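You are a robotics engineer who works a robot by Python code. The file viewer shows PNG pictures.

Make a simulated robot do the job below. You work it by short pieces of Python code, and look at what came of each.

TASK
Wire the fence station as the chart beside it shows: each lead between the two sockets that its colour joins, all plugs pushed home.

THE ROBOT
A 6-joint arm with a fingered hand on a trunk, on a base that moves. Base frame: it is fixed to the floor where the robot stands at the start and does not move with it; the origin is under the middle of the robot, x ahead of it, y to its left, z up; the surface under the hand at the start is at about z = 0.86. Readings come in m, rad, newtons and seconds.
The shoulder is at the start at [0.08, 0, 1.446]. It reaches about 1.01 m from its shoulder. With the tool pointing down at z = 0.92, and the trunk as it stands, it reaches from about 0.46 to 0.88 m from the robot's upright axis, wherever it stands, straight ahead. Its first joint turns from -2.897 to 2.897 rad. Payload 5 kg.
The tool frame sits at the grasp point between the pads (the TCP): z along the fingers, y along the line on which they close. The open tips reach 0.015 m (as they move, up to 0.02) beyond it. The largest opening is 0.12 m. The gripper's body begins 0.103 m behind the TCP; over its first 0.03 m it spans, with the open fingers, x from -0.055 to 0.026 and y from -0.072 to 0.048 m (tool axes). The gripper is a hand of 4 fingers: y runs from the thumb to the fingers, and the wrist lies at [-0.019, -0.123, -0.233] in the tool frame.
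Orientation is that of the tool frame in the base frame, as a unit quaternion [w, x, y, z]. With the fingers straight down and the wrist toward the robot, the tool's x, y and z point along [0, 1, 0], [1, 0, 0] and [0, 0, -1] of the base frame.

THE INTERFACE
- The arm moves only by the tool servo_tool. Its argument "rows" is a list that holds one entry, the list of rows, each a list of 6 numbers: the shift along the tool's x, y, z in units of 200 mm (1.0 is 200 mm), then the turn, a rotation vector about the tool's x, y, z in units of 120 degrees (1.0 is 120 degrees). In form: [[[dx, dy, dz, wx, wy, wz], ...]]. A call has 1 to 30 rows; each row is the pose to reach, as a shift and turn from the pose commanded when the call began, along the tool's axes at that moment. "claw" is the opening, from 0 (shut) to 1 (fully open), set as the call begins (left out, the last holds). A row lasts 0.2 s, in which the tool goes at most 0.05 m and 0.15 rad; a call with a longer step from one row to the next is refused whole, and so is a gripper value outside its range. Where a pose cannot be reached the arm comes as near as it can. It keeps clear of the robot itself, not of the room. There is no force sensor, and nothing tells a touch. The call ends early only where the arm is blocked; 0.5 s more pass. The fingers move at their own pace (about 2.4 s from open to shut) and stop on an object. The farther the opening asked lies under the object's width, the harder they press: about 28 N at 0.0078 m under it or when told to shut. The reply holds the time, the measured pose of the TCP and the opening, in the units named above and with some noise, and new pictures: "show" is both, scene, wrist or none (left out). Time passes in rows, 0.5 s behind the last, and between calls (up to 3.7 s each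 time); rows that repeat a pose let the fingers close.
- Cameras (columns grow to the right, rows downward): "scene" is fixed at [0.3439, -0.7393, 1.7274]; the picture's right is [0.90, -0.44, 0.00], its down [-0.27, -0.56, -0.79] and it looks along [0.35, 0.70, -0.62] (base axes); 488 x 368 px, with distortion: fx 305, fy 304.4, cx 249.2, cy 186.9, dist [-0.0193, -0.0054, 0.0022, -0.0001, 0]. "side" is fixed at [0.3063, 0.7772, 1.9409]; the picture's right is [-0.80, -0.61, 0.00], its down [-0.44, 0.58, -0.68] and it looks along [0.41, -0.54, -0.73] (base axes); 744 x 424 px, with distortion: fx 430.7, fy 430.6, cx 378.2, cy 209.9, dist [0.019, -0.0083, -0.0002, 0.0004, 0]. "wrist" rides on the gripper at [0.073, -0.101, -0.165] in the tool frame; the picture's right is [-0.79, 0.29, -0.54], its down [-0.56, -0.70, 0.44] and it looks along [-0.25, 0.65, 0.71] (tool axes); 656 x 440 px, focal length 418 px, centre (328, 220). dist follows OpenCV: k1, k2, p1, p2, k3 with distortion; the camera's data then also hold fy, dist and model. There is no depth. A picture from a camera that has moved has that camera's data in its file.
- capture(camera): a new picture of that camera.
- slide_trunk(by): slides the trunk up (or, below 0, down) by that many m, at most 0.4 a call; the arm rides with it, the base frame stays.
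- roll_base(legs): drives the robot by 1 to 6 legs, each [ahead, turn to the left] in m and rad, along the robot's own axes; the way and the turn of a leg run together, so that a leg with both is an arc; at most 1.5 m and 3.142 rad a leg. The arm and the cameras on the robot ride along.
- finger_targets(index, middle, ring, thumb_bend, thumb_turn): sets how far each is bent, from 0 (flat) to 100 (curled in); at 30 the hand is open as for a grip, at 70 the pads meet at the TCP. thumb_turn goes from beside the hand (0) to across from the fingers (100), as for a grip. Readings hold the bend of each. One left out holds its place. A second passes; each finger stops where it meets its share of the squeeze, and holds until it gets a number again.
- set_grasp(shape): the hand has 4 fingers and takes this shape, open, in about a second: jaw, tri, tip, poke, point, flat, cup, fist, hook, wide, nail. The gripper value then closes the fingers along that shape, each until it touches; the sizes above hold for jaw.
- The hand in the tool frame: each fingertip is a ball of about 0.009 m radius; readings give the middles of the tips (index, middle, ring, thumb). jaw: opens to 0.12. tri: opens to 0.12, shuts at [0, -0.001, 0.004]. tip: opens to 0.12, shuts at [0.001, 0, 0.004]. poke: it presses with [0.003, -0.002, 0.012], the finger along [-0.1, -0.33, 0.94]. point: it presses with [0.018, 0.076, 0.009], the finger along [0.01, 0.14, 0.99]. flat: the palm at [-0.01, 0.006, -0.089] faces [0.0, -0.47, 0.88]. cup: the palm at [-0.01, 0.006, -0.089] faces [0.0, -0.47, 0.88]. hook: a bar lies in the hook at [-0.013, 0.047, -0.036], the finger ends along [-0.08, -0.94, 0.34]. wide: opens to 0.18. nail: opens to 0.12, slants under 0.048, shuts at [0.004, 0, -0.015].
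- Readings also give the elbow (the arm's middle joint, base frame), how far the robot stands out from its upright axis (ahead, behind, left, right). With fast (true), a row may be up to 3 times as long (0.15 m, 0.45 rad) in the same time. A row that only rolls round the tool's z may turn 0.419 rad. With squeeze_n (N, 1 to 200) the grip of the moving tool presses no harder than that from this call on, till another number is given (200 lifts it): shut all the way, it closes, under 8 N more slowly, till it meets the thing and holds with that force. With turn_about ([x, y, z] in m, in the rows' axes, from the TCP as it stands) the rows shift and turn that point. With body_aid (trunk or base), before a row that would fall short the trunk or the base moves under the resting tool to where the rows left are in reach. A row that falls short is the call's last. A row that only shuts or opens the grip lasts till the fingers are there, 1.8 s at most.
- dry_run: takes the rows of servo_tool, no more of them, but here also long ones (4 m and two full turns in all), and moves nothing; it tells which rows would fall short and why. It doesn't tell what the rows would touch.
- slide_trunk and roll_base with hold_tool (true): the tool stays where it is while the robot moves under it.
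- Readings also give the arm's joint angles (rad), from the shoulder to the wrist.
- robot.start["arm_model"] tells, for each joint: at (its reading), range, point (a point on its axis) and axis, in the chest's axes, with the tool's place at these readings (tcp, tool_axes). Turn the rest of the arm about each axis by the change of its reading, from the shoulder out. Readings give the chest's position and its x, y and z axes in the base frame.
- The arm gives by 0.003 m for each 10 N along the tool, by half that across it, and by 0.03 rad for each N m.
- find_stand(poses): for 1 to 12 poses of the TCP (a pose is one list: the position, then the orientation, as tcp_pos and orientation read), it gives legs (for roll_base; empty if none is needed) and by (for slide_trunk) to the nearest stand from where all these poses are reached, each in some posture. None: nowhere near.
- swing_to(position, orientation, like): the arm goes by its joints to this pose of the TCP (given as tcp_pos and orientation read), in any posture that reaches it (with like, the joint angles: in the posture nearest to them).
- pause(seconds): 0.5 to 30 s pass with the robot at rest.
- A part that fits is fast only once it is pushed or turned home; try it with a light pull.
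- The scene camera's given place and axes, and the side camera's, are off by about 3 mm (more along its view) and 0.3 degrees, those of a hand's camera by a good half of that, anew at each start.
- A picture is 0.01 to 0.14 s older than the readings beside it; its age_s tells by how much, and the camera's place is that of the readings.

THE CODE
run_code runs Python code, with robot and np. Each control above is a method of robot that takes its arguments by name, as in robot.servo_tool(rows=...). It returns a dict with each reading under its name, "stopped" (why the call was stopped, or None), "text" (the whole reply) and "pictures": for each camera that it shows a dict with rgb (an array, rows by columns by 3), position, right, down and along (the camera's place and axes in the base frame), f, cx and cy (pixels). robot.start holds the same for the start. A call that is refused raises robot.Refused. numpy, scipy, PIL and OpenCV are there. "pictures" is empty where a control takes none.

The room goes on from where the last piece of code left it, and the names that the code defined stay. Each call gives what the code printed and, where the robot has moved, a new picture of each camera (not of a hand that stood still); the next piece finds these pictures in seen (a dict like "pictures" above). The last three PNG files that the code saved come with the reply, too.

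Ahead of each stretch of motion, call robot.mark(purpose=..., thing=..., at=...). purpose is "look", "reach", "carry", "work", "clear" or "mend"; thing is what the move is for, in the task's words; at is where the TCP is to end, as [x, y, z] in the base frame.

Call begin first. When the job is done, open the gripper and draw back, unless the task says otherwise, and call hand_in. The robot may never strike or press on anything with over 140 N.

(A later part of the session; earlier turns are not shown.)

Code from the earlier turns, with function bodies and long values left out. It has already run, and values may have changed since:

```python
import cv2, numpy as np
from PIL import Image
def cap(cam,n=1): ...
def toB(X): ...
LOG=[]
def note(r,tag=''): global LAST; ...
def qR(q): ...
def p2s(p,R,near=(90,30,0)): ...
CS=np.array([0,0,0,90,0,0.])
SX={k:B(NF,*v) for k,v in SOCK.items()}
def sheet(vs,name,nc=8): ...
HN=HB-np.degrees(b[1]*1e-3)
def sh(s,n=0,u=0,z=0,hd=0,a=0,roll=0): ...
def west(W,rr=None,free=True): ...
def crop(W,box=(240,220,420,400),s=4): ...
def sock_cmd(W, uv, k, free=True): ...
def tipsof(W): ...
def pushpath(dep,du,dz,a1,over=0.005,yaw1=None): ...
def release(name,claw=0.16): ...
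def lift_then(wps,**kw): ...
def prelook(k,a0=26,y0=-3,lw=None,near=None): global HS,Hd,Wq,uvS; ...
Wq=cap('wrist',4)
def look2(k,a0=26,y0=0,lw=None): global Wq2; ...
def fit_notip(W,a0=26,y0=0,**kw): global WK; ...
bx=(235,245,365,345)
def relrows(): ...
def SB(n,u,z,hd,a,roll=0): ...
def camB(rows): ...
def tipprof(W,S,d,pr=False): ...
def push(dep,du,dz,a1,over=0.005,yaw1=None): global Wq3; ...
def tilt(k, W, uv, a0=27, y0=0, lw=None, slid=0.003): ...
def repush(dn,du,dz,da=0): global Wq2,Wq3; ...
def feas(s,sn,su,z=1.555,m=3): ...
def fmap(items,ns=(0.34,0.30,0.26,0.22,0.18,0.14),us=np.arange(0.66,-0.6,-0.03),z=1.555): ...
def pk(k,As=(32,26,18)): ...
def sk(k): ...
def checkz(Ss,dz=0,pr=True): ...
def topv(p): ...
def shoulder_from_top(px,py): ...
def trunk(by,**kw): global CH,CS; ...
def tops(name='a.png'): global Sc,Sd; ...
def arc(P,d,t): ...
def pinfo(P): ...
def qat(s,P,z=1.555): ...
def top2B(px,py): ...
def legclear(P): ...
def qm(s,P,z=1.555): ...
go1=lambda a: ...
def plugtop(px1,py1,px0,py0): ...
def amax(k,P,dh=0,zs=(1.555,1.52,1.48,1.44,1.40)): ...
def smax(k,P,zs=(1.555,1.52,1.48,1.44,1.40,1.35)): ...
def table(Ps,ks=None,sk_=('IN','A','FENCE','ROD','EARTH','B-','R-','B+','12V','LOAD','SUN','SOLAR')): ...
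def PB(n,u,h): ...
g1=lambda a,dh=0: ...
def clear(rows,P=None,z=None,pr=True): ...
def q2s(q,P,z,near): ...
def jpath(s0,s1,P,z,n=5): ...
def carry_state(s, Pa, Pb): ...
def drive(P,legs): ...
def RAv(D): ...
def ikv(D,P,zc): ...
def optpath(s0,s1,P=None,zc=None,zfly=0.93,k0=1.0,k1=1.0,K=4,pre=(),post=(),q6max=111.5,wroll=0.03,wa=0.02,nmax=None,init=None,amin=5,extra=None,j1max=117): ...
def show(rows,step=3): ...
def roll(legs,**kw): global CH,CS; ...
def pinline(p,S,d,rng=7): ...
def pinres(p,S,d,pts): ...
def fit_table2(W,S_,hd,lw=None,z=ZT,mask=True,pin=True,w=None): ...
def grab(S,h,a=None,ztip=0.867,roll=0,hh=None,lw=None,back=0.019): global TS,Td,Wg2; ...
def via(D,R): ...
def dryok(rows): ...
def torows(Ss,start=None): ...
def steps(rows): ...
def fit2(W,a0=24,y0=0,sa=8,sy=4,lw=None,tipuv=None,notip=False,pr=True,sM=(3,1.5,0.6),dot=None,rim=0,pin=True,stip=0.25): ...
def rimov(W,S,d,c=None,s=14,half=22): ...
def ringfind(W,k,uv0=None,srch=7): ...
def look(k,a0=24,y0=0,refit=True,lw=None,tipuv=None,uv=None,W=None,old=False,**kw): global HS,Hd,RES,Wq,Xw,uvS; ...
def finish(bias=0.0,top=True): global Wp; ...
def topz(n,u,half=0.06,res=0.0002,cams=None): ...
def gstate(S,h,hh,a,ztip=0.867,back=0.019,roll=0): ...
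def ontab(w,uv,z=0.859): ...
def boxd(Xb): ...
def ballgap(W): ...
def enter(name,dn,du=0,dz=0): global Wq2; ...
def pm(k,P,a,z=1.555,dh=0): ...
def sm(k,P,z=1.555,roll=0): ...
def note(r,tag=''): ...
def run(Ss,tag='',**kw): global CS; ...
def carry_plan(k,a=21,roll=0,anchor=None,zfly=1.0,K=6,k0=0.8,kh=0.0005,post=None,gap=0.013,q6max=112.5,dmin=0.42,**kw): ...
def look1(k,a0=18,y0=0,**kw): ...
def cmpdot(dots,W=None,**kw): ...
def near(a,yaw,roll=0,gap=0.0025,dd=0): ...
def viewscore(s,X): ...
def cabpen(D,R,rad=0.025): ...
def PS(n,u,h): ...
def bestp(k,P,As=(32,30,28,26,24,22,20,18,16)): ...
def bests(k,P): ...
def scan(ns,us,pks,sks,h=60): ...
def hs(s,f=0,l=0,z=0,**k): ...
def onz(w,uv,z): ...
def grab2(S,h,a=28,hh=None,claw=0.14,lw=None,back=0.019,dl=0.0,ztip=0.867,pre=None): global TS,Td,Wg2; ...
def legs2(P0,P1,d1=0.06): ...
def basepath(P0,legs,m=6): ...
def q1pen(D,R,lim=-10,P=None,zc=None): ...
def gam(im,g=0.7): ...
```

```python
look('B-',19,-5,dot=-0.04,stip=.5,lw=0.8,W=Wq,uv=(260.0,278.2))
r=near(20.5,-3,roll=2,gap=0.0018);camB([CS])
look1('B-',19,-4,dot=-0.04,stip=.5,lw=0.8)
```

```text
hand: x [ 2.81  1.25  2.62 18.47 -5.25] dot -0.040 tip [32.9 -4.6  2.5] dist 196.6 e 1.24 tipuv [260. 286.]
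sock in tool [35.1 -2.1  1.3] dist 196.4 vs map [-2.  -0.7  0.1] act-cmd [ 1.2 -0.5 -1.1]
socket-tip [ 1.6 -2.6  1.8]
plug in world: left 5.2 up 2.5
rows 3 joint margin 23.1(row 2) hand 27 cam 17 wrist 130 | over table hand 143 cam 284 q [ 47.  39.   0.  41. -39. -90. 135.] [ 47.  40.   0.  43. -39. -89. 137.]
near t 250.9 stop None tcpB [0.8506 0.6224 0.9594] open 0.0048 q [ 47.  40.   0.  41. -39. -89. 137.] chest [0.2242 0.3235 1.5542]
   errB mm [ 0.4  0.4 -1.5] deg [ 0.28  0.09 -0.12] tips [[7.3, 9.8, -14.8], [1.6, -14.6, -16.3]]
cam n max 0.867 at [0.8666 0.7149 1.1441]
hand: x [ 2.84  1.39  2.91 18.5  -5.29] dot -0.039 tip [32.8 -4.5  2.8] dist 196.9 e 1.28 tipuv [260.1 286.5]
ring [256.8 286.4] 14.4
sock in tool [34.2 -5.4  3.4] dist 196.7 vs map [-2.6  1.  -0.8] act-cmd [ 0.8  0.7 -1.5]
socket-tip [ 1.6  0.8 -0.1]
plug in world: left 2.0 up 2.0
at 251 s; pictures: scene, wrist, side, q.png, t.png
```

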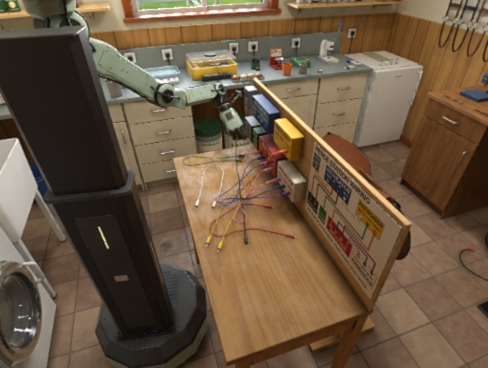

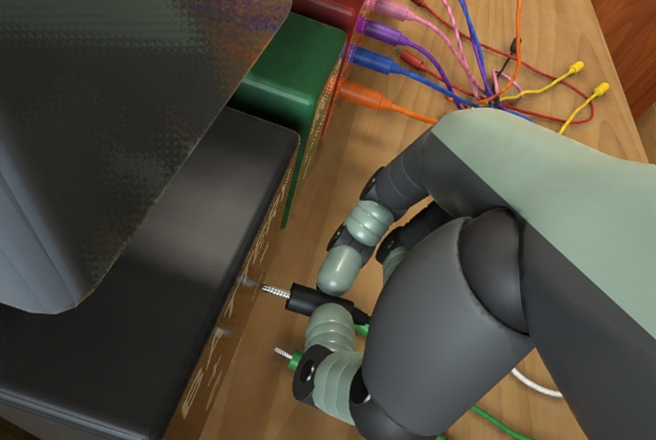

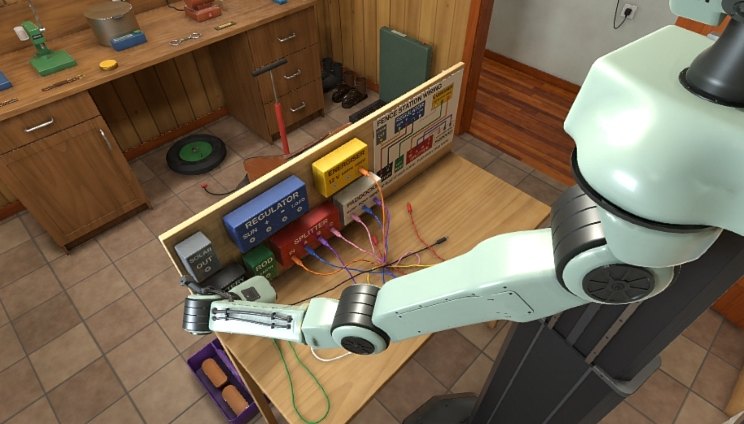

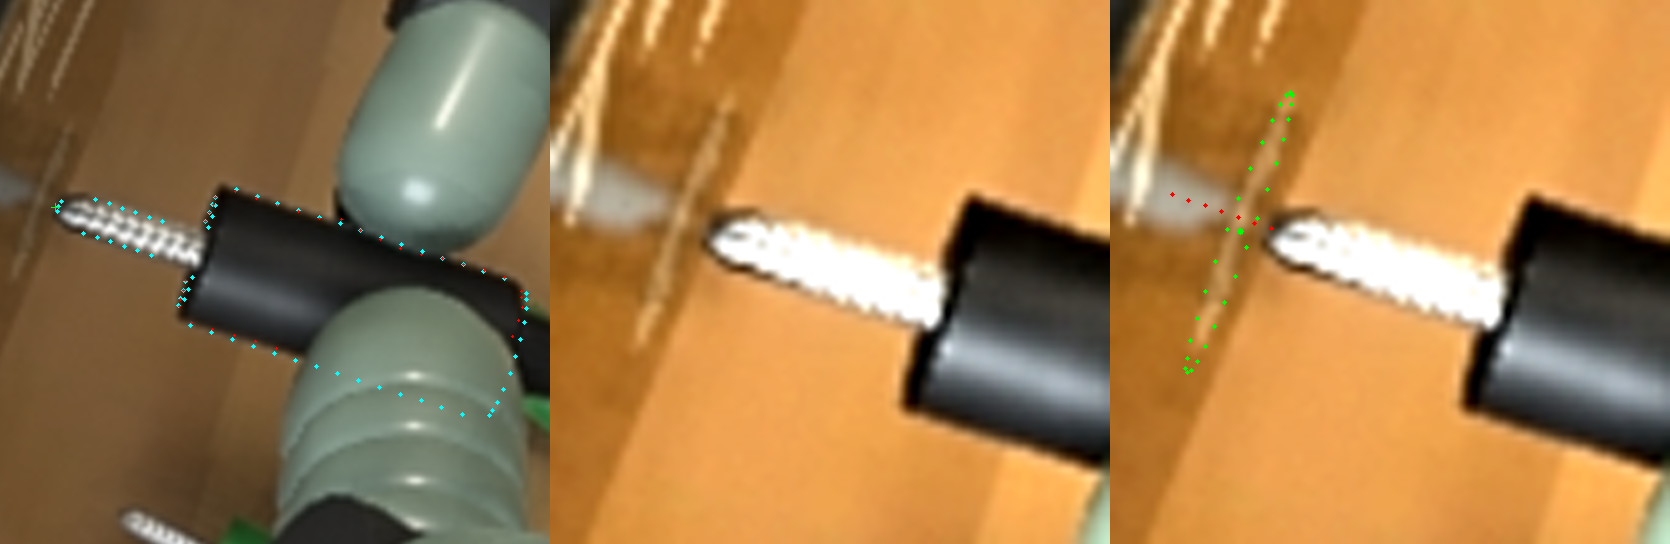

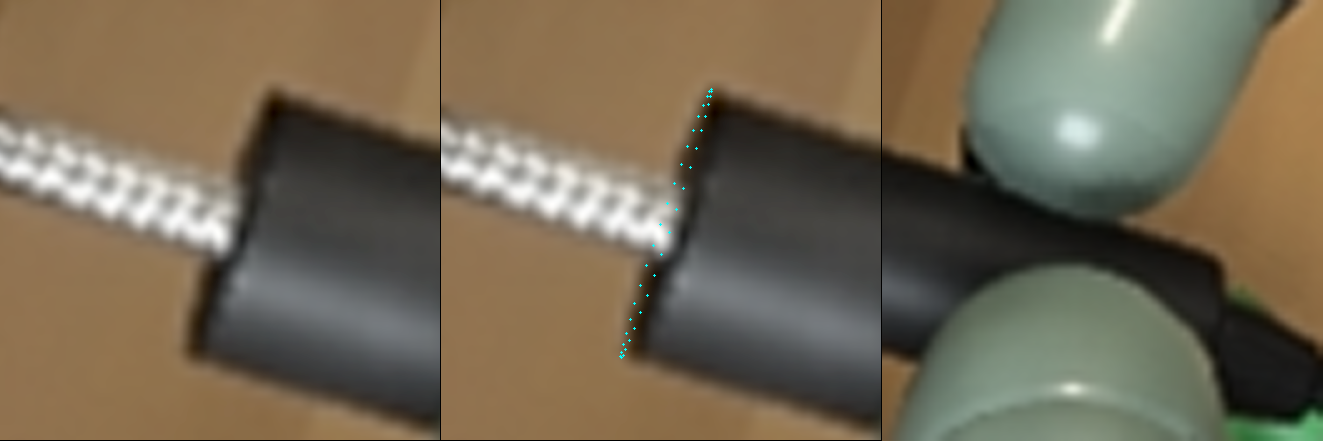

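```python
enter('black lead, first plug, into BATTERY -',0.005,du=0.0003,dz=0.0002);camB([CS])
```

```text
enter t 252.0 stop None tcpB [0.8557 0.6215 0.9594] open 0.0053 q [ 48.  42.   0.  38. -39. -89. 138.] chest [0.224  0.3234 1.5543]
   errB mm [ 0.5 -0.8 -1.7] deg [ 0.28  0.22 -0.11] tips [[7.3, 9.8, -14.8], [1.6, -14.6, -16.3]]
act-cmd [ 0.9  0.3 -1. ]
cam n max 0.872 at [0.8716 0.7151 1.1443]
at 252 s; pictures: scene, wrist, side, q.png
```

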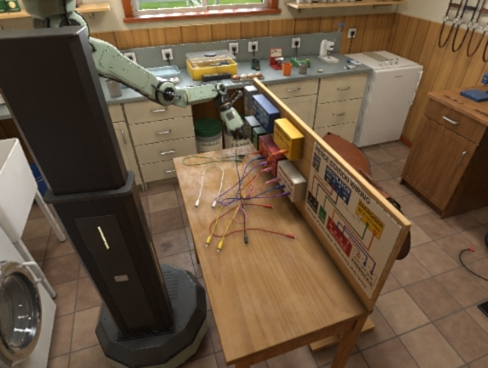

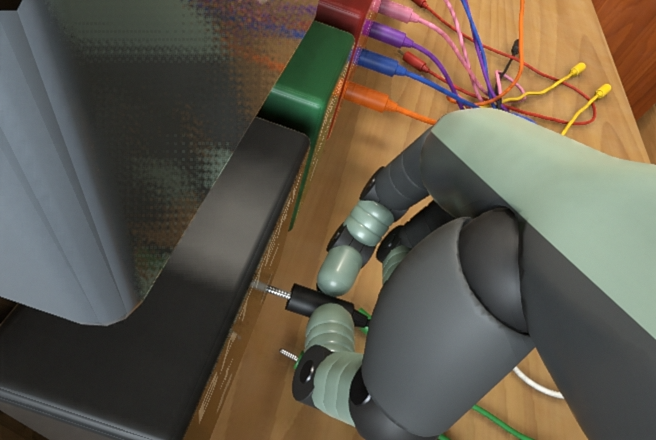

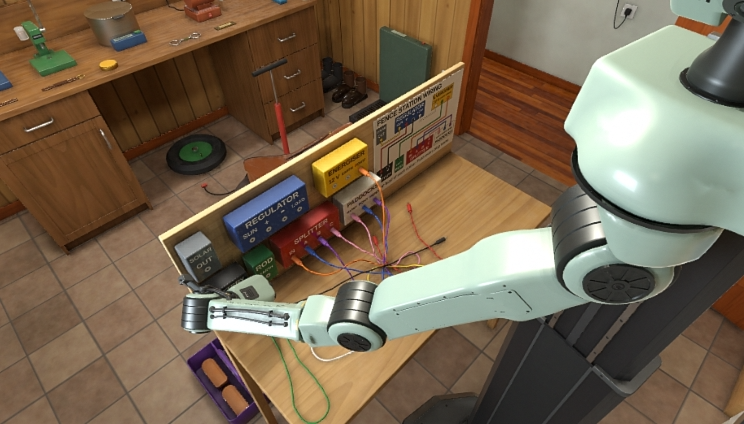

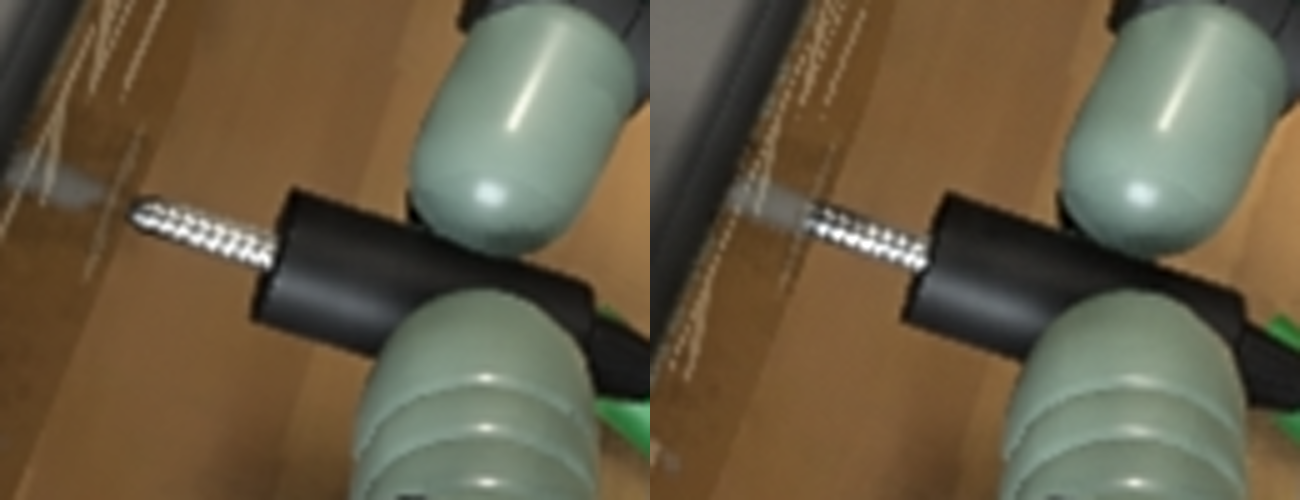

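```python
push(0.003,0.0010,0.0013,26.5,over=0.0068,yaw1=-2.5)
```

```text
cam n max 0.871 at [0.871  0.7158 1.1451]
push t 253.4 stop None tcpB [0.8685 0.6218 0.964 ] open 0.0042 q [ 47.  41.   0.  38. -43. -85. 142.] chest [0.2213 0.3232 1.5542]
   errB mm [-5.2 -1.4  1.4] deg [ 0.04 -0.03 -0.08] tips [[4.2, 10.0, -15.8], [-1.7, -15.0, -14.5]]
at 253 s; pictures: scene, wrist, side, q.png
```

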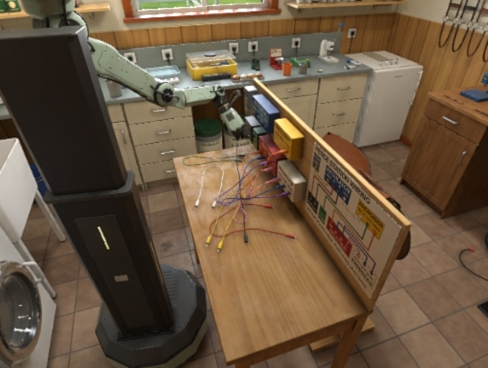

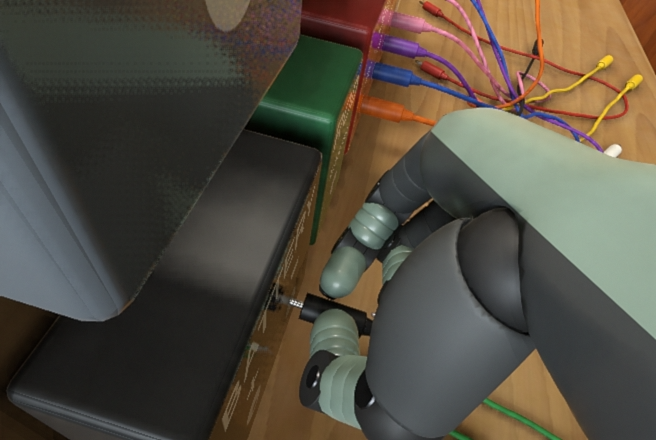

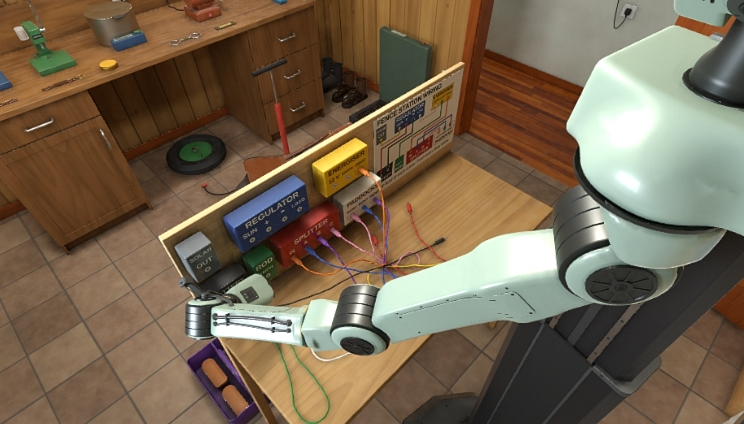

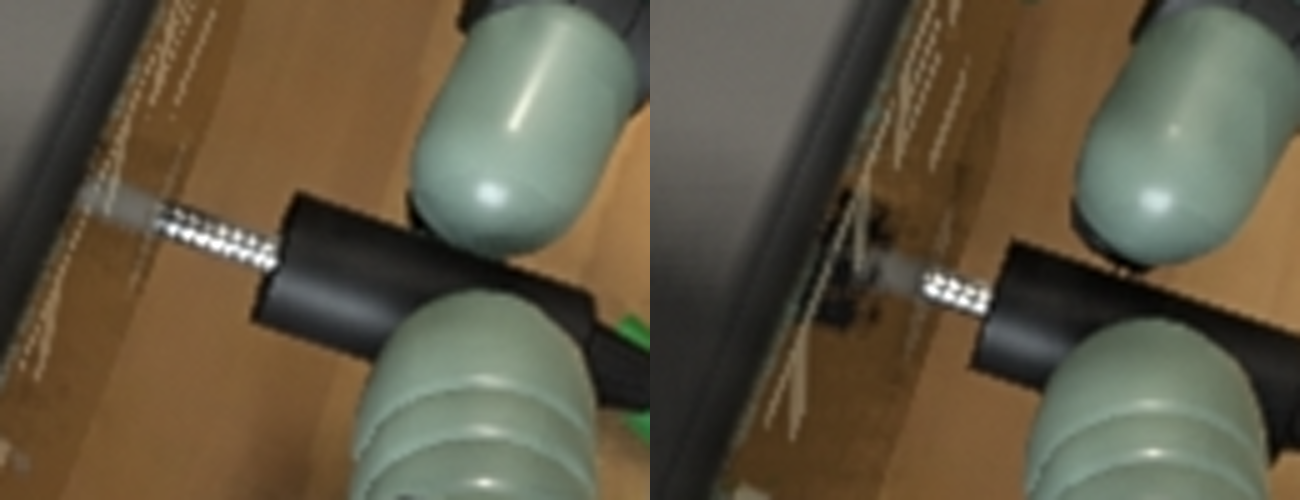

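```python
print(bx);Wq3=cap('wrist',5)
uv=(bx[0]+(922-650)/5-0.4,bx[1]+284/5-0.4);print(uv)
tilt('B-',Wq3,uv,a0=27,y0=0,lw=0.8)
Image.fromarray(gam(crop(Wq3,(265,260,385,350),11),0.6)).save('g.png')
w=west(Wq3);ax=SX['B-']
for t in np.array(LAST['fingertips'])[[0,3]]: print((toB(w['tcp']+w['Rt']@t-ax)*1e3).round(1))
```

```text
(235, 245, 365, 345)
(289.0, 301.40000000000003)
sock in tool [17.3 -3.5  2.6] dist 201.0 vs map [-0.7  0.6 -0.4] act-cmd [-4.1 -0.3  0.4]
x [34.91  4.74  7.97  0.21  0.04] e 1.00 plug left -7.0 up -8.5 pinch behind shoulder 12.5 pinch-axis u,z [2.4 2.9]
[-21.3 -12.2   9.7]
[-24.8  13.1   6.8]
at 254 s; pictures: t.png, g.png
```

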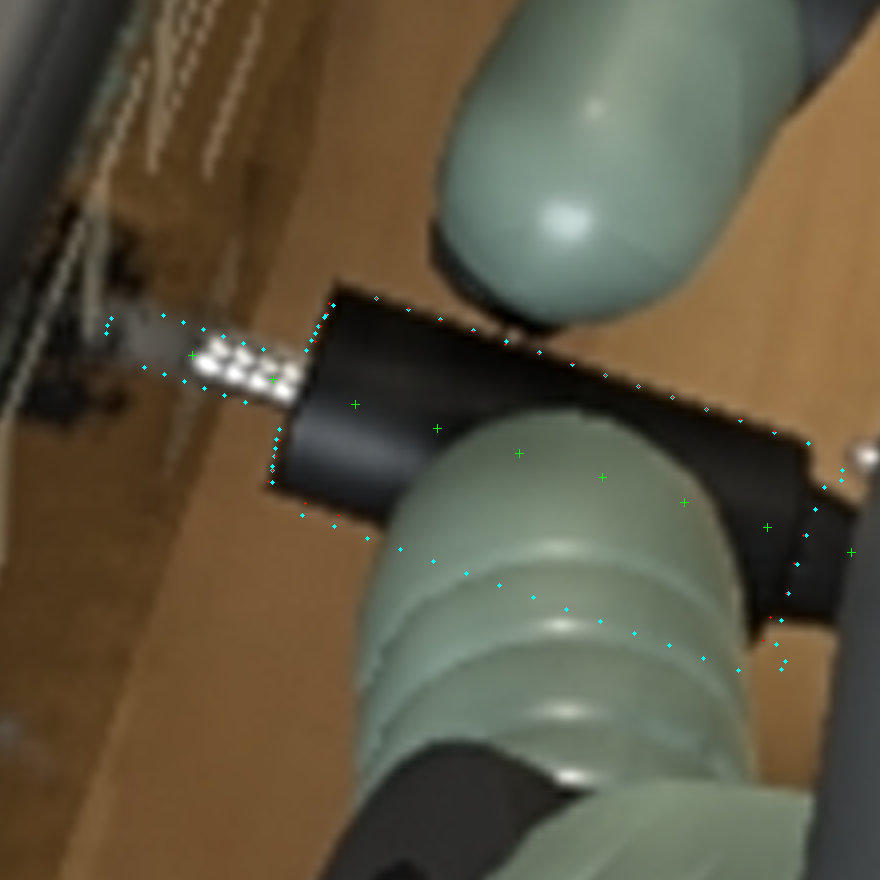

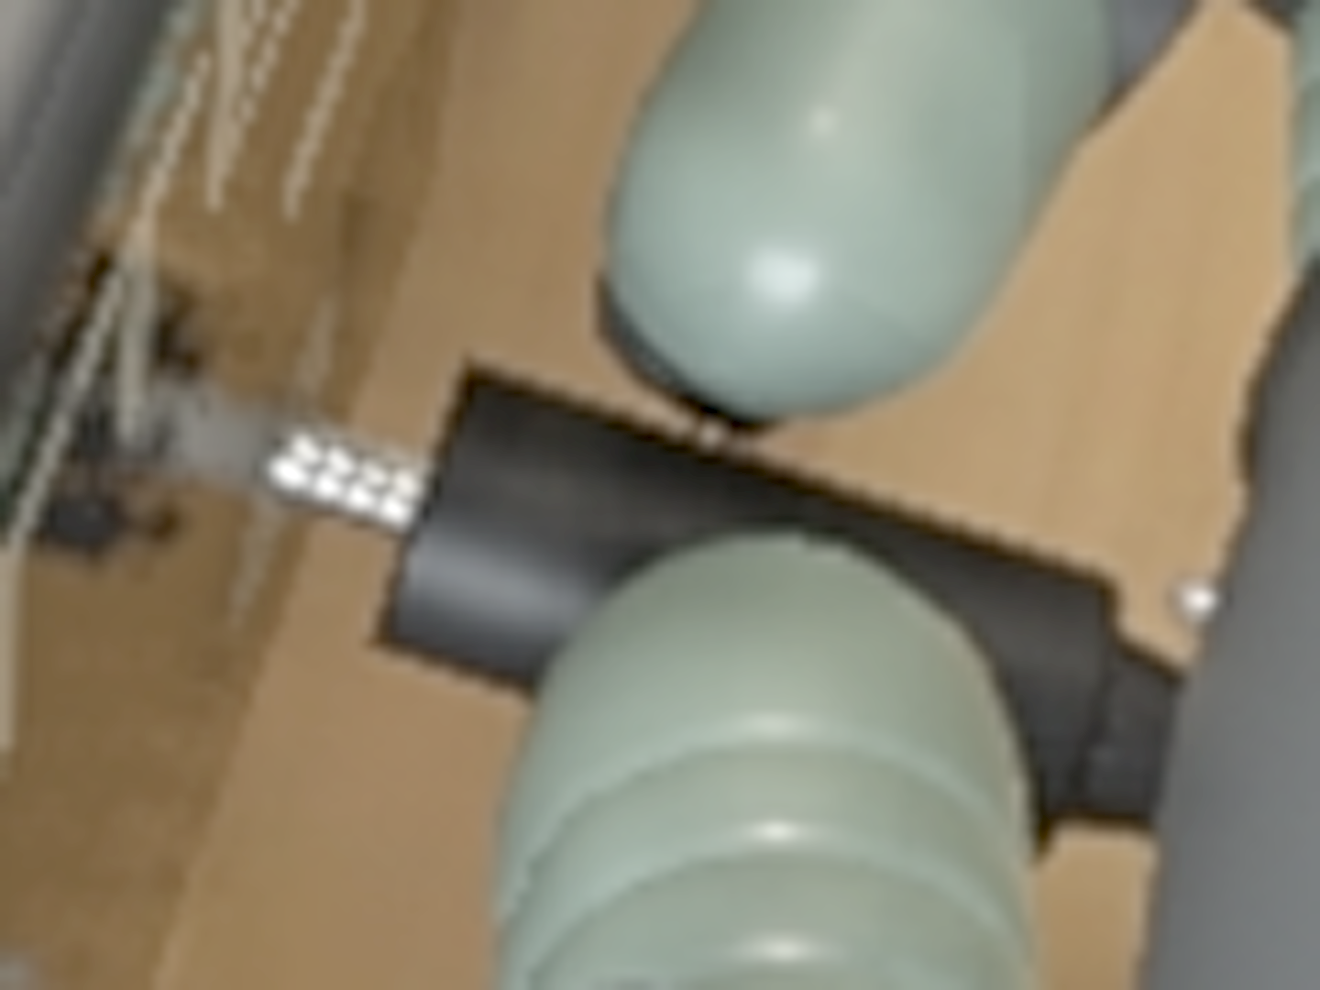

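```python
rows=np.array([sh(CS,n=-0.005),sh(CS,n=-0.007,u=0.0005),sh(CS,n=-0.0095,u=0.0005,z=-0.002),sh(CS,n=-0.0105,u=0.0005,z=-0.0038)])
robot.mark(purpose='mend',thing='black lead, first plug, in BATTERY -',at=rows[-1][:3].tolist())
r=run(rows,'regrip',claw=0.14)
cap('wrist');Wq4=cap('wrist',4);sheet([gam(crop(Wq3,bx,6)),gam(crop(Wq4,bx,6))],'q.png')
w=west(Wq4)
for t in np.array(LAST['fingertips'])[[0,3]]: print((toB(w['tcp']+w['Rt']@t-ax)*1e3).round(1))
```

```text
regrip t 254.8 stop None tcpB [0.8632 0.6235 0.9573] open 0.0181 q [ 47.  39.   0.  40. -43. -85. 142.] chest [0.2247 0.322  1.5548]
   errB mm [ 0.  -0.2 -1.5] deg [ 0.04 -0.14 -0.08] tips [[4.3, 18.3, -15.0], [1.3, -19.7, -15.1]]
[-27.7 -18.5   3.5]
[-28.6  19.6   3.6]
at 255 s; pictures: scene, wrist, side, q.png
```

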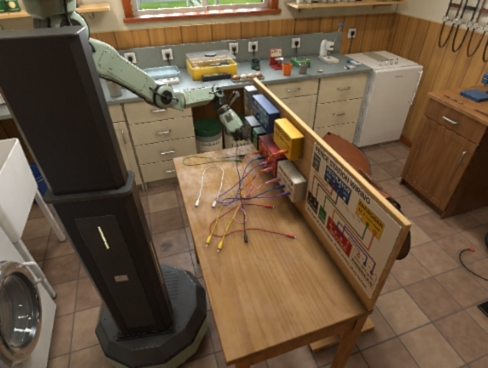

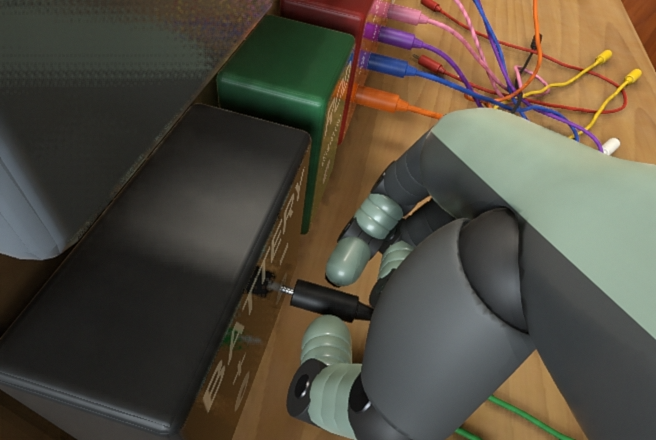

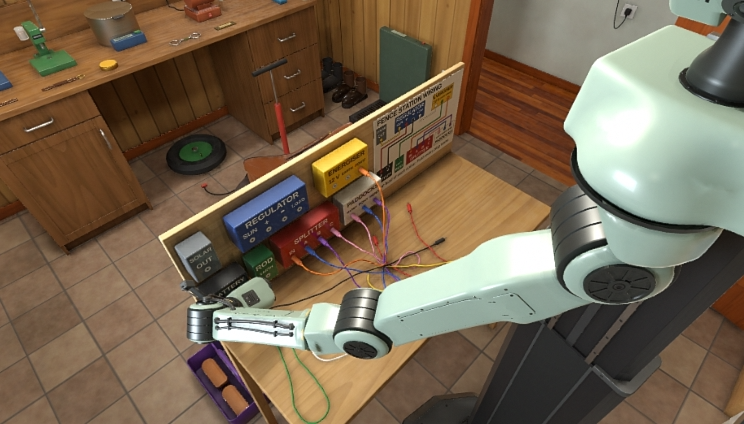

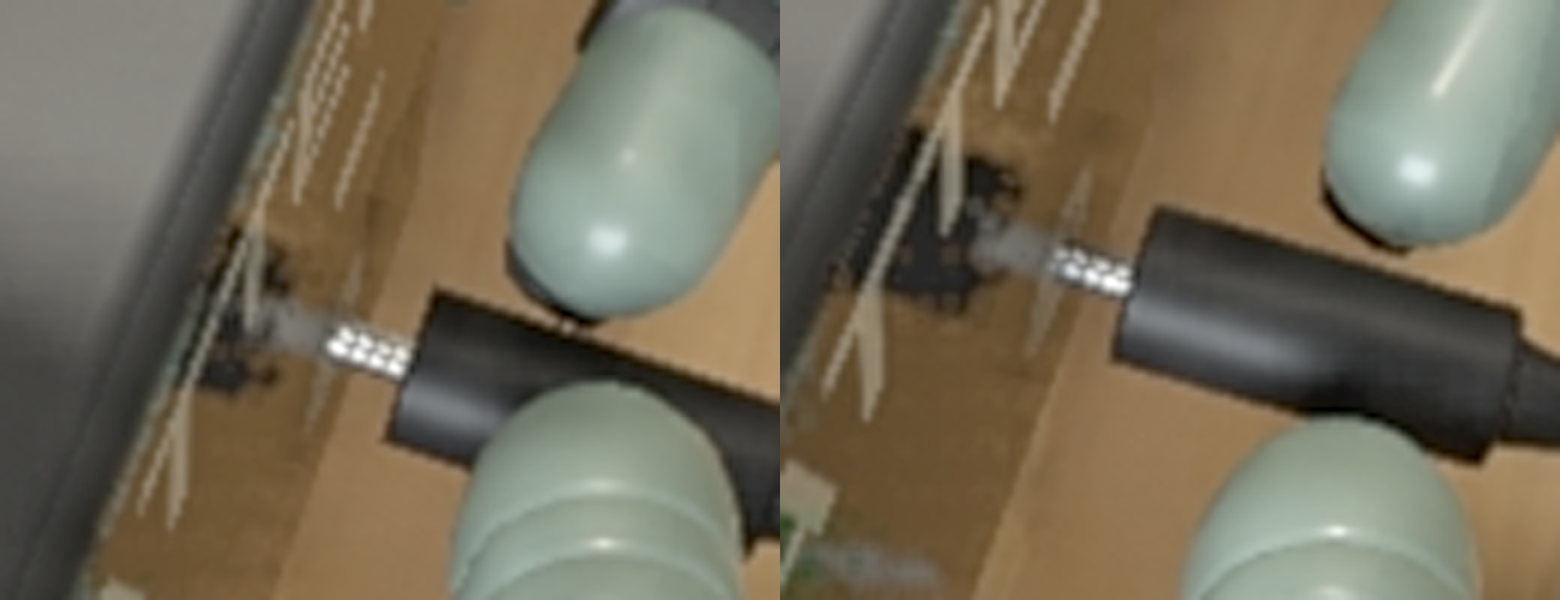

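```python
r=run([sh(CS,z=-0.0012,u=0.0005),sh(CS,z=-0.0012,u=0.0005),sh(CS,z=-0.0012,u=0.0005)],'close5',claw=0.0,squeeze_n=6)
cap('wrist');Wq2=cap('wrist',4);sheet([gam(crop(Wq4,bx,6)),gam(crop(Wq2,bx,6))],'q.png')
w=west(Wq2)
for t in np.array(LAST['fingertips'])[[0,3]]: print((toB(w['tcp']+w['Rt']@t-ax)*1e3).round(1))
```

```text
close5 t 255.9 stop None tcpB [0.8645 0.6235 0.9568] open 0.0089 q [ 47.  39.   0.  39. -43. -85. 142.] chest [0.2247 0.322  1.5548]
   errB mm [ 1.3 -0.8 -0.8] deg [ 0.01 -0.03  0.03] tips [[4.9, 12.2, -15.0], [4.3, -15.1, -17.7]]
[-26.6 -13.    2.9]
[-27.   14.2   6. ]
at 256 s; pictures: scene, wrist, side, q.png
```

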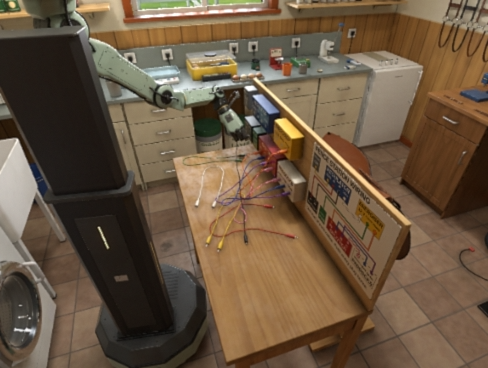

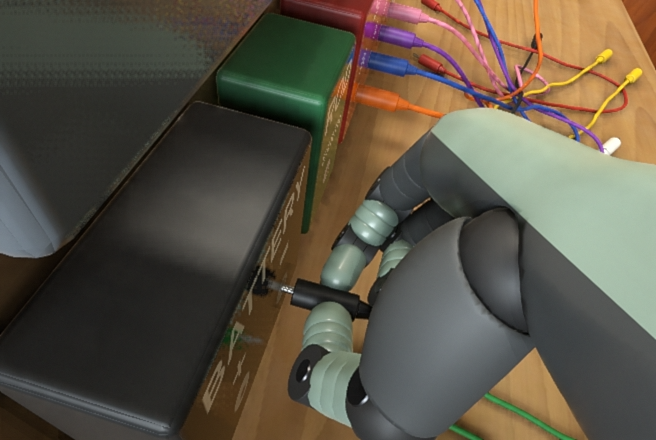

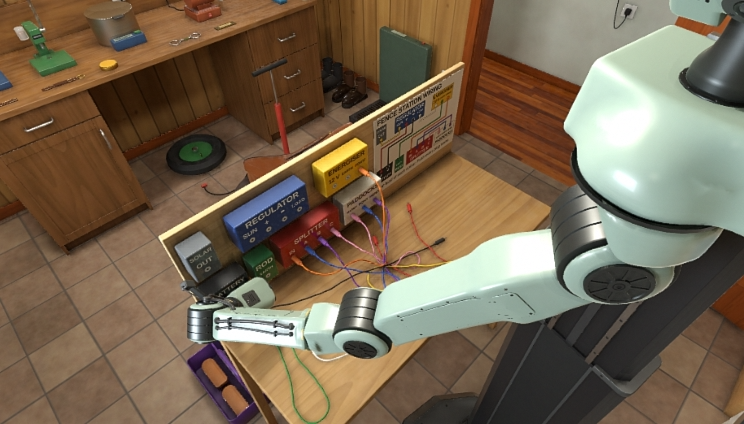

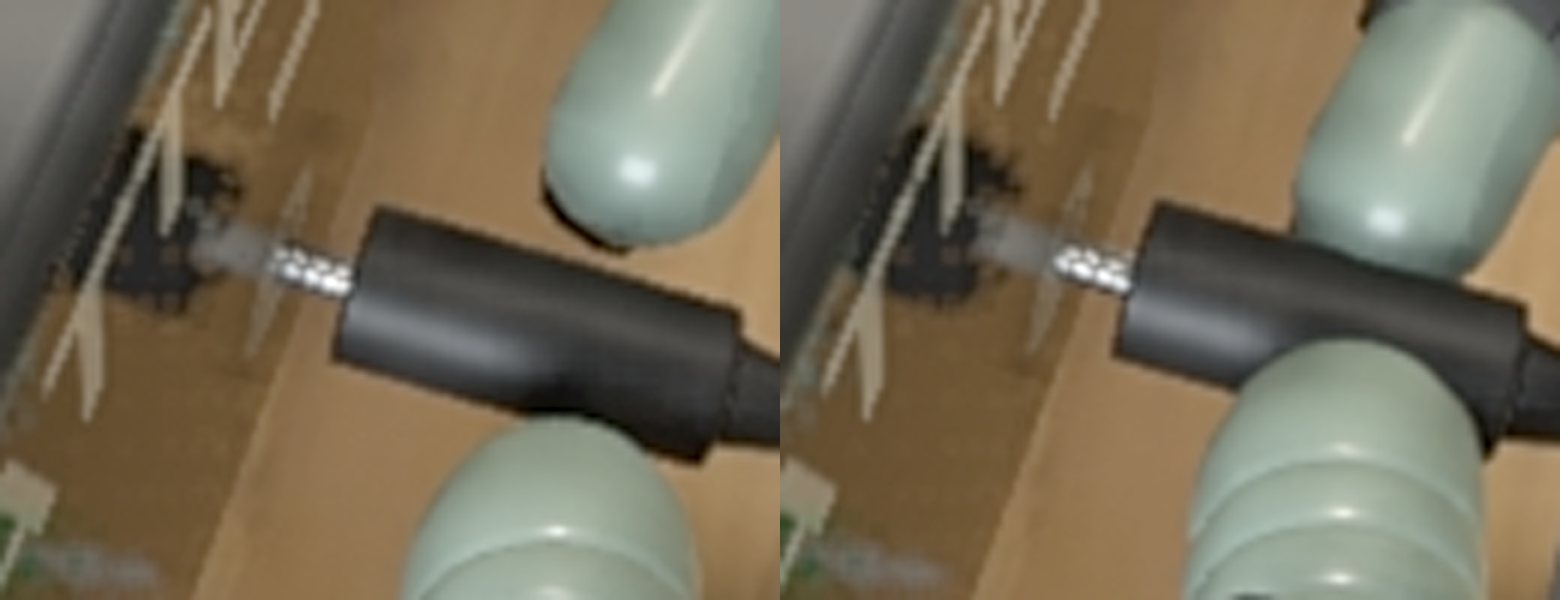

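```python
rows=np.array([sh(CS,n=0.0002),sh(CS,n=0.0006,u=0.0003),sh(CS,n=0.003,u=0.0004),sh(CS,n=0.0065,u=0.0004),sh(CS,n=0.010,u=0.0004),sh(CS,n=0.0125,u=0.0004)]);camB(rows)
robot.mark(purpose='work',thing='black lead, first plug, into BATTERY -',at=rows[-1][:3].tolist())
r=run(rows,'push',claw=0.0,squeeze_n=24)
cap('wrist');Wq3=cap('wrist',3);sheet([gam(crop(Wq2,bx,6)),gam(crop(Wq3,bx,6))],'q.png')
```

```text
cam n max 0.872 at [0.8724 0.7185 1.141 ]
push t 257.6 stop None tcpB [0.8675 0.6239 0.958 ] open 0.0062 q [ 47.  42.   0.  35. -43. -83. 144.] chest [0.2189 0.3232 1.5537]
   errB mm [-8.2 -0.7  0.4] deg [-0.07 -0.14 -0.11] tips [[4.8, 10.5, -14.5], [-0.1, -12.8, -16.5]]
at 258 s; pictures: scene, wrist, side, q.png
```

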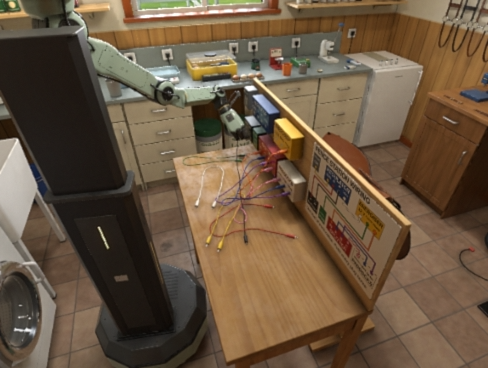

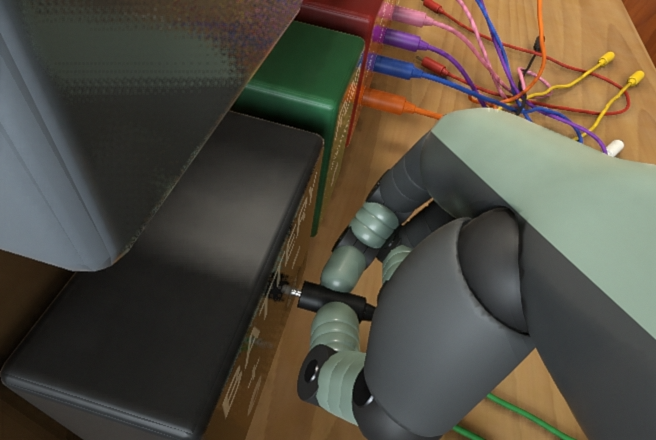

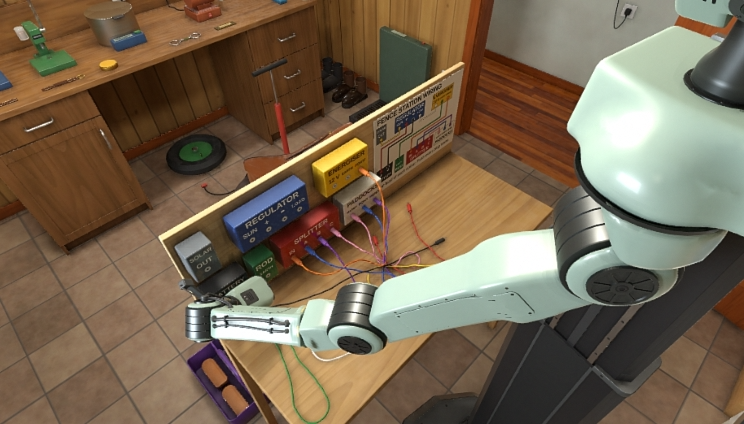

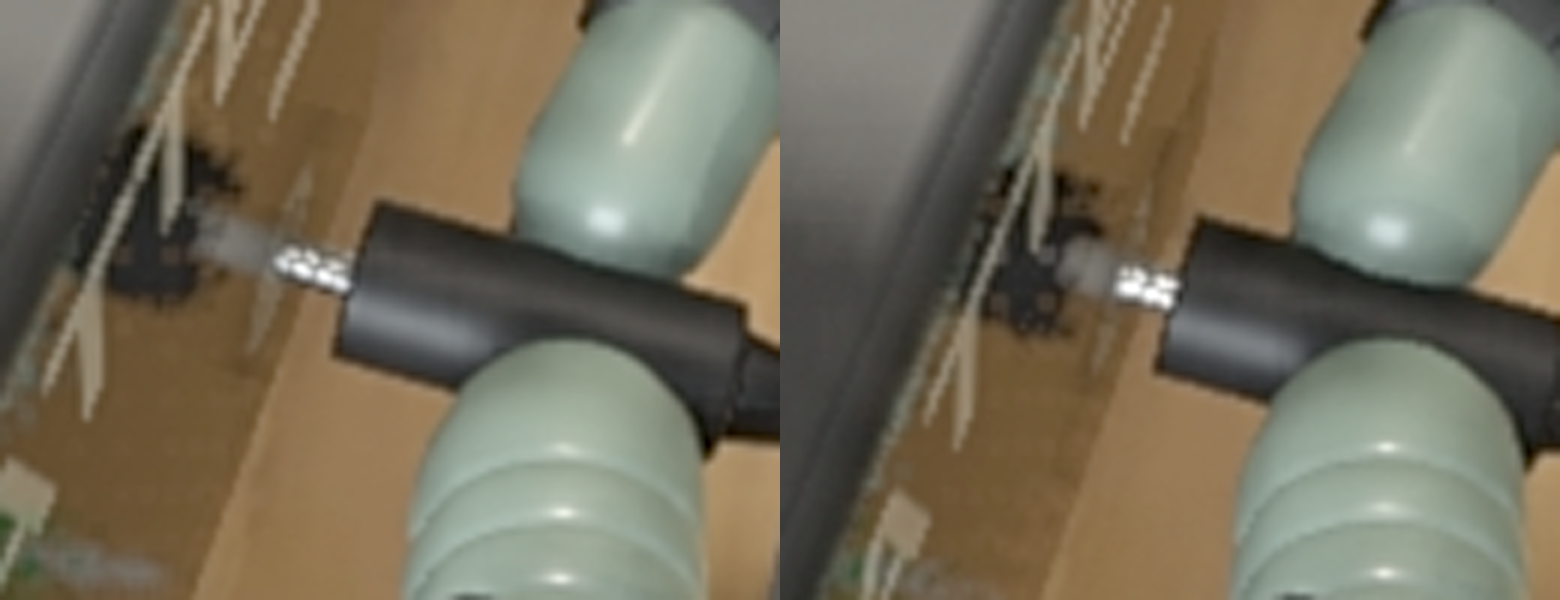

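```python
Wq3=cap('wrist',6)
uv=(bx[0]+(1115-780)/6-0.4,bx[1]+283/6-0.4);print(uv)
tilt('B-',Wq3,uv,a0=25,y0=-4,lw=0.8)
Image.fromarray(gam(crop(Wq3,(265,255,385,345),11),0.6)).save('g.png')
w=west(Wq3)
for t in np.array(LAST['fingertips'])[[0,3]]: print((toB(w['tcp']+w['Rt']@t-ax)*1e3).round(1))
print('cam',toB(w['position']))
for i,x in enumerate(LOG):
    if x[0] in('push',): print(i,toB(x[1]['tcp_pos']).round(4),np.round(np.array(x[1]['fingertips'])[[0,3]]*1e3,1).tolist(),p2s(np.array(x[1]['tcp_pos']),qR(x[1]['orientation']),CS[3:])[3:].round(1)-[round(HN,1),0,0])
```

```text
(290.43333333333334, 291.7666666666667)
sock in tool [20.1 -1.5 -2.1] dist 197.3 vs map [ 0.1  0.1 -0.1] act-cmd [-5.6 -0.   0.4]
x [27.57 -2.84  4.95  0.17  0.22] e 1.17 plug left 0.2 up -1.0 pinch behind shoulder 15.3 pinch-axis u,z [-0.3  0.3]
[-19.7 -11.    3.9]
[-23.8  12.5   4.2]
cam [0.8672 0.7194 1.141 ]
26 [0.8624 0.2283 0.9577] [[6.2, 9.8, -13.2], [1.9, -14.8, -17.6]] [-2.3 24.4  0. ]
27 [0.8655 0.2269 0.9588] [[5.1, 10.4, -13.8], [0.8, -14.4, -16.4]] [-0.9 26.1 -0. ]
48 [0.8702 0.1338 0.9607] [[6.2, 9.7, -12.9], [2.4, -13.8, -16.2]] [ 1.6 26.6  0.2]
58 [0.8697 0.3603 0.9603] [[4.6, 10.7, -14.6], [1.7, -14.2, -16.5]] [ 2.6 25.8  0.2]
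59 [0.8742 0.361  0.9592] [[4.6, 10.7, -14.6], [3.3, -14.1, -16.4]] [ 2.3 26.3 -0.2]
70 [0.8685 0.183  0.9576] [[4.9, 10.3, -14.0], [1.5, -13.8, -16.7]] [-1.2 26.7  4.1]
71 [0.8716 0.1824 0.9598] [[4.9, 10.3, -14.0], [1.5, -13.8, -16.7]] [-1.4 27.1  3.9]
87 [0.8713 0.4562 0.9634] [[4.8, 9.6, -14.2], [2.8, -14.3, -15.8]] [ 2.2 24.9 -0.2]
97 [0.8746 0.4069 0.9622] [[4.4, 12.0, -13.7], [0.5, -15.4, -16.5]] [ 1.2 25.3  3.7]
110 [0.8723 0.1893 1.1198] [[6.3, 9.9, -13.6], [1.5, -14.0, -18.0]] [-1.8 21.9 -0.3]
126 [0.8685 0.6218 0.964 ] [[4.2, 10.0, -15.8], [-1.7, -15.0, -14.5]] [-2.5 26.5  2. ]
129 [0.8675 0.6239 0.958 ] [[4.8, 10.5, -14.5], [-0.1, -12.8, -16.5]] [-2.6 26.6  1.9]
at 258 s; pictures: t.png, g.png
```

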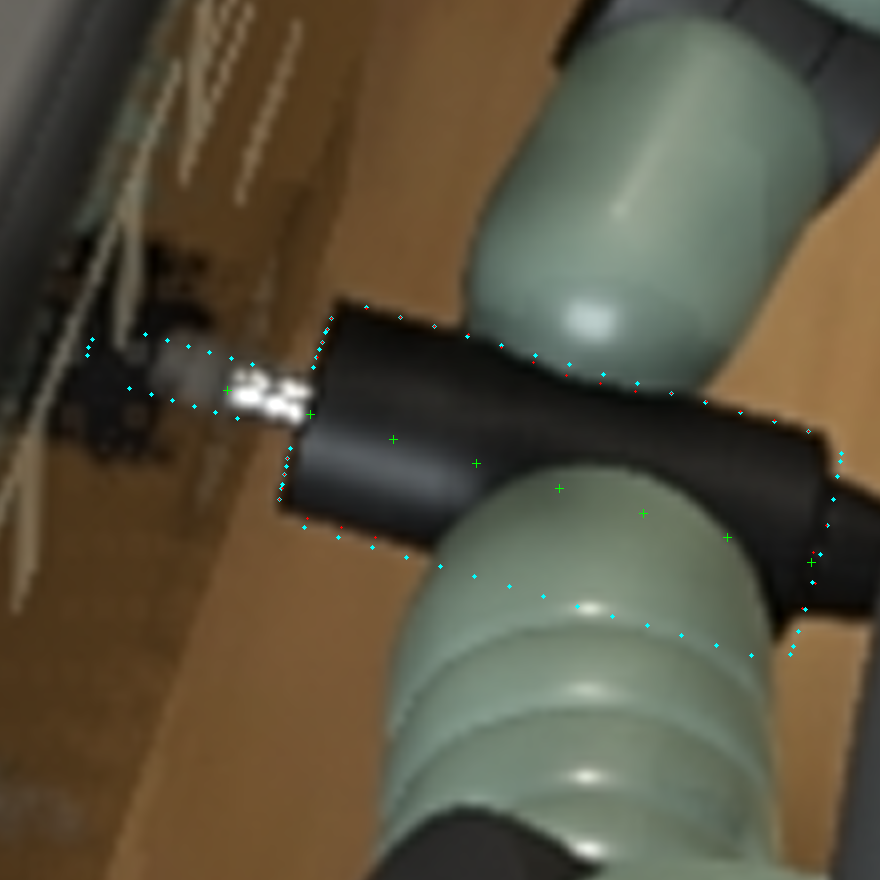

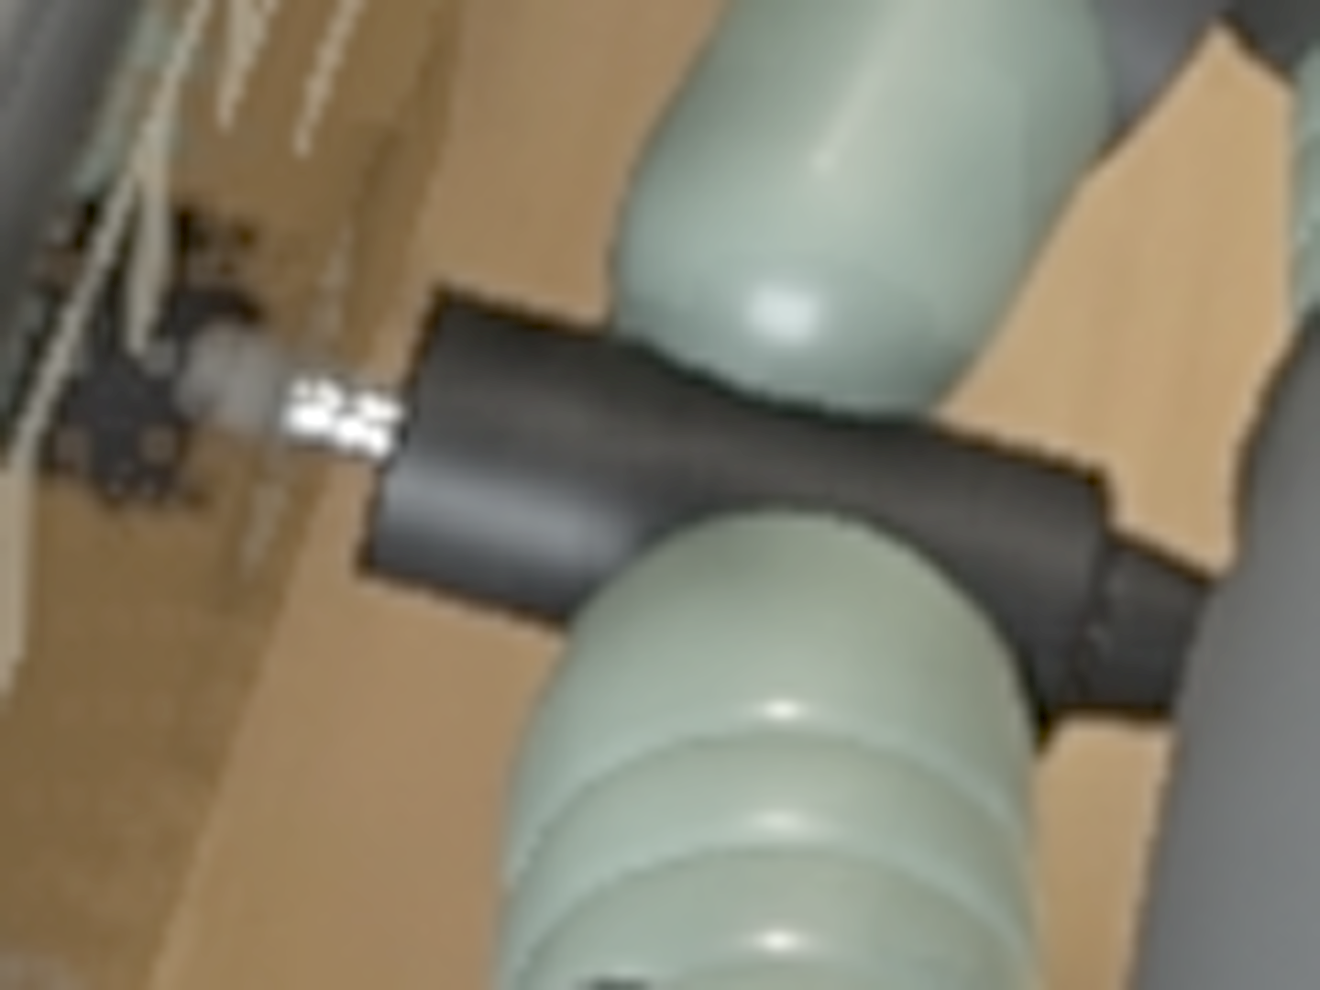

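```python
Sd=cap('side',6);Sc=cap('scene',6)
a=gam(crop(Sd,(165,225,295,345),7));b=gam(crop(Sc,(205,75,285,155),10))
sheet([a,b],'g.png')
for i in range(120,len(LOG)): print(i,LOG[i][0],toB(LOG[i][1]['tcp_pos']).round(4),toB(LOG[i][1]['chest position']).round(4))
for i in (46,47,48,49,57,58,59,60,69,70,71,72,86,87,88,96,97,98,109,110,111): print(i,LOG[i][0],toB(LOG[i][1]['tcp_pos']).round(4),toB(LOG[i][1]['chest position']).round(4))
```

```text
120 carry [0.6682 0.2716 0.9654] [ 0.1948 -0.0024  1.5544]
121 base [0.6691 0.272  0.9654] [0.224  0.3239 1.5543]
122 carry [0.8447 0.6203 0.9597] [0.2242 0.3234 1.5542]
123 near [0.852  0.6218 0.9571] [0.2242 0.3237 1.5542]
124 near [0.8506 0.6224 0.9594] [0.2242 0.3235 1.5542]
125 enter [0.8557 0.6215 0.9594] [0.224  0.3234 1.5543]
126 push [0.8685 0.6218 0.964 ] [0.2213 0.3232 1.5542]
127 regrip [0.8632 0.6235 0.9573] [0.2247 0.322  1.5548]
128 close5 [0.8645 0.6235 0.9568] [0.2247 0.322  1.5548]
129 push [0.8675 0.6239 0.958 ] [0.2189 0.3232 1.5537]
46 near [0.8522 0.1346 0.9598] [0.2879 0.2444 1.5529]
47 enter [0.8572 0.1339 0.9605] [0.2876 0.2442 1.5528]
48 push [0.8702 0.1338 0.9607] [0.2868 0.2442 1.5534]
49 pull [0.8684 0.1358 0.9622] [0.2888 0.2437 1.5536]
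57 enter [0.8564 0.3588 0.9558] [0.2876 0.2445 1.5553]
58 push [0.8697 0.3603 0.9603] [0.2865 0.2442 1.5536]
59 push [0.8742 0.361  0.9592] [0.2865 0.2446 1.5537]
60 pull [0.8713 0.3594 0.9604] [0.288  0.2441 1.5539]
69 enter [0.8578 0.1822 0.9568] [0.2875 0.2445 1.4642]
70 push [0.8685 0.183  0.9576] [0.2856 0.245  1.463 ]
71 push [0.8716 0.1824 0.9598] [0.2841 0.2446 1.4636]
72 pull [0.8693 0.1822 0.9596] [0.2887 0.2446 1.4642]
86 enter [0.8562 0.4535 0.9609] [0.2748 0.0557 1.555 ]
87 push [0.8713 0.4562 0.9634] [0.2731 0.0547 1.5535]
88 pull [0.8689 0.4556 0.9639] [0.2754 0.055  1.5542]
96 enter [0.8575 0.4086 0.9597] [0.2737 0.0553 1.5535]
97 push [0.8746 0.4069 0.9622] [0.2739 0.0551 1.5533]
98 pull [0.8709 0.4072 0.962 ] [0.2765 0.0556 1.5545]
109 enter [0.8583 0.1885 1.1183] [ 0.1962 -0.0016  1.554 ]
110 push [0.8723 0.1893 1.1198] [ 0.1948 -0.0016  1.554 ]
111 pull [0.8691 0.1903 1.1191] [ 0.1963 -0.0019  1.5541]
at 258 s; pictures: g.png
```

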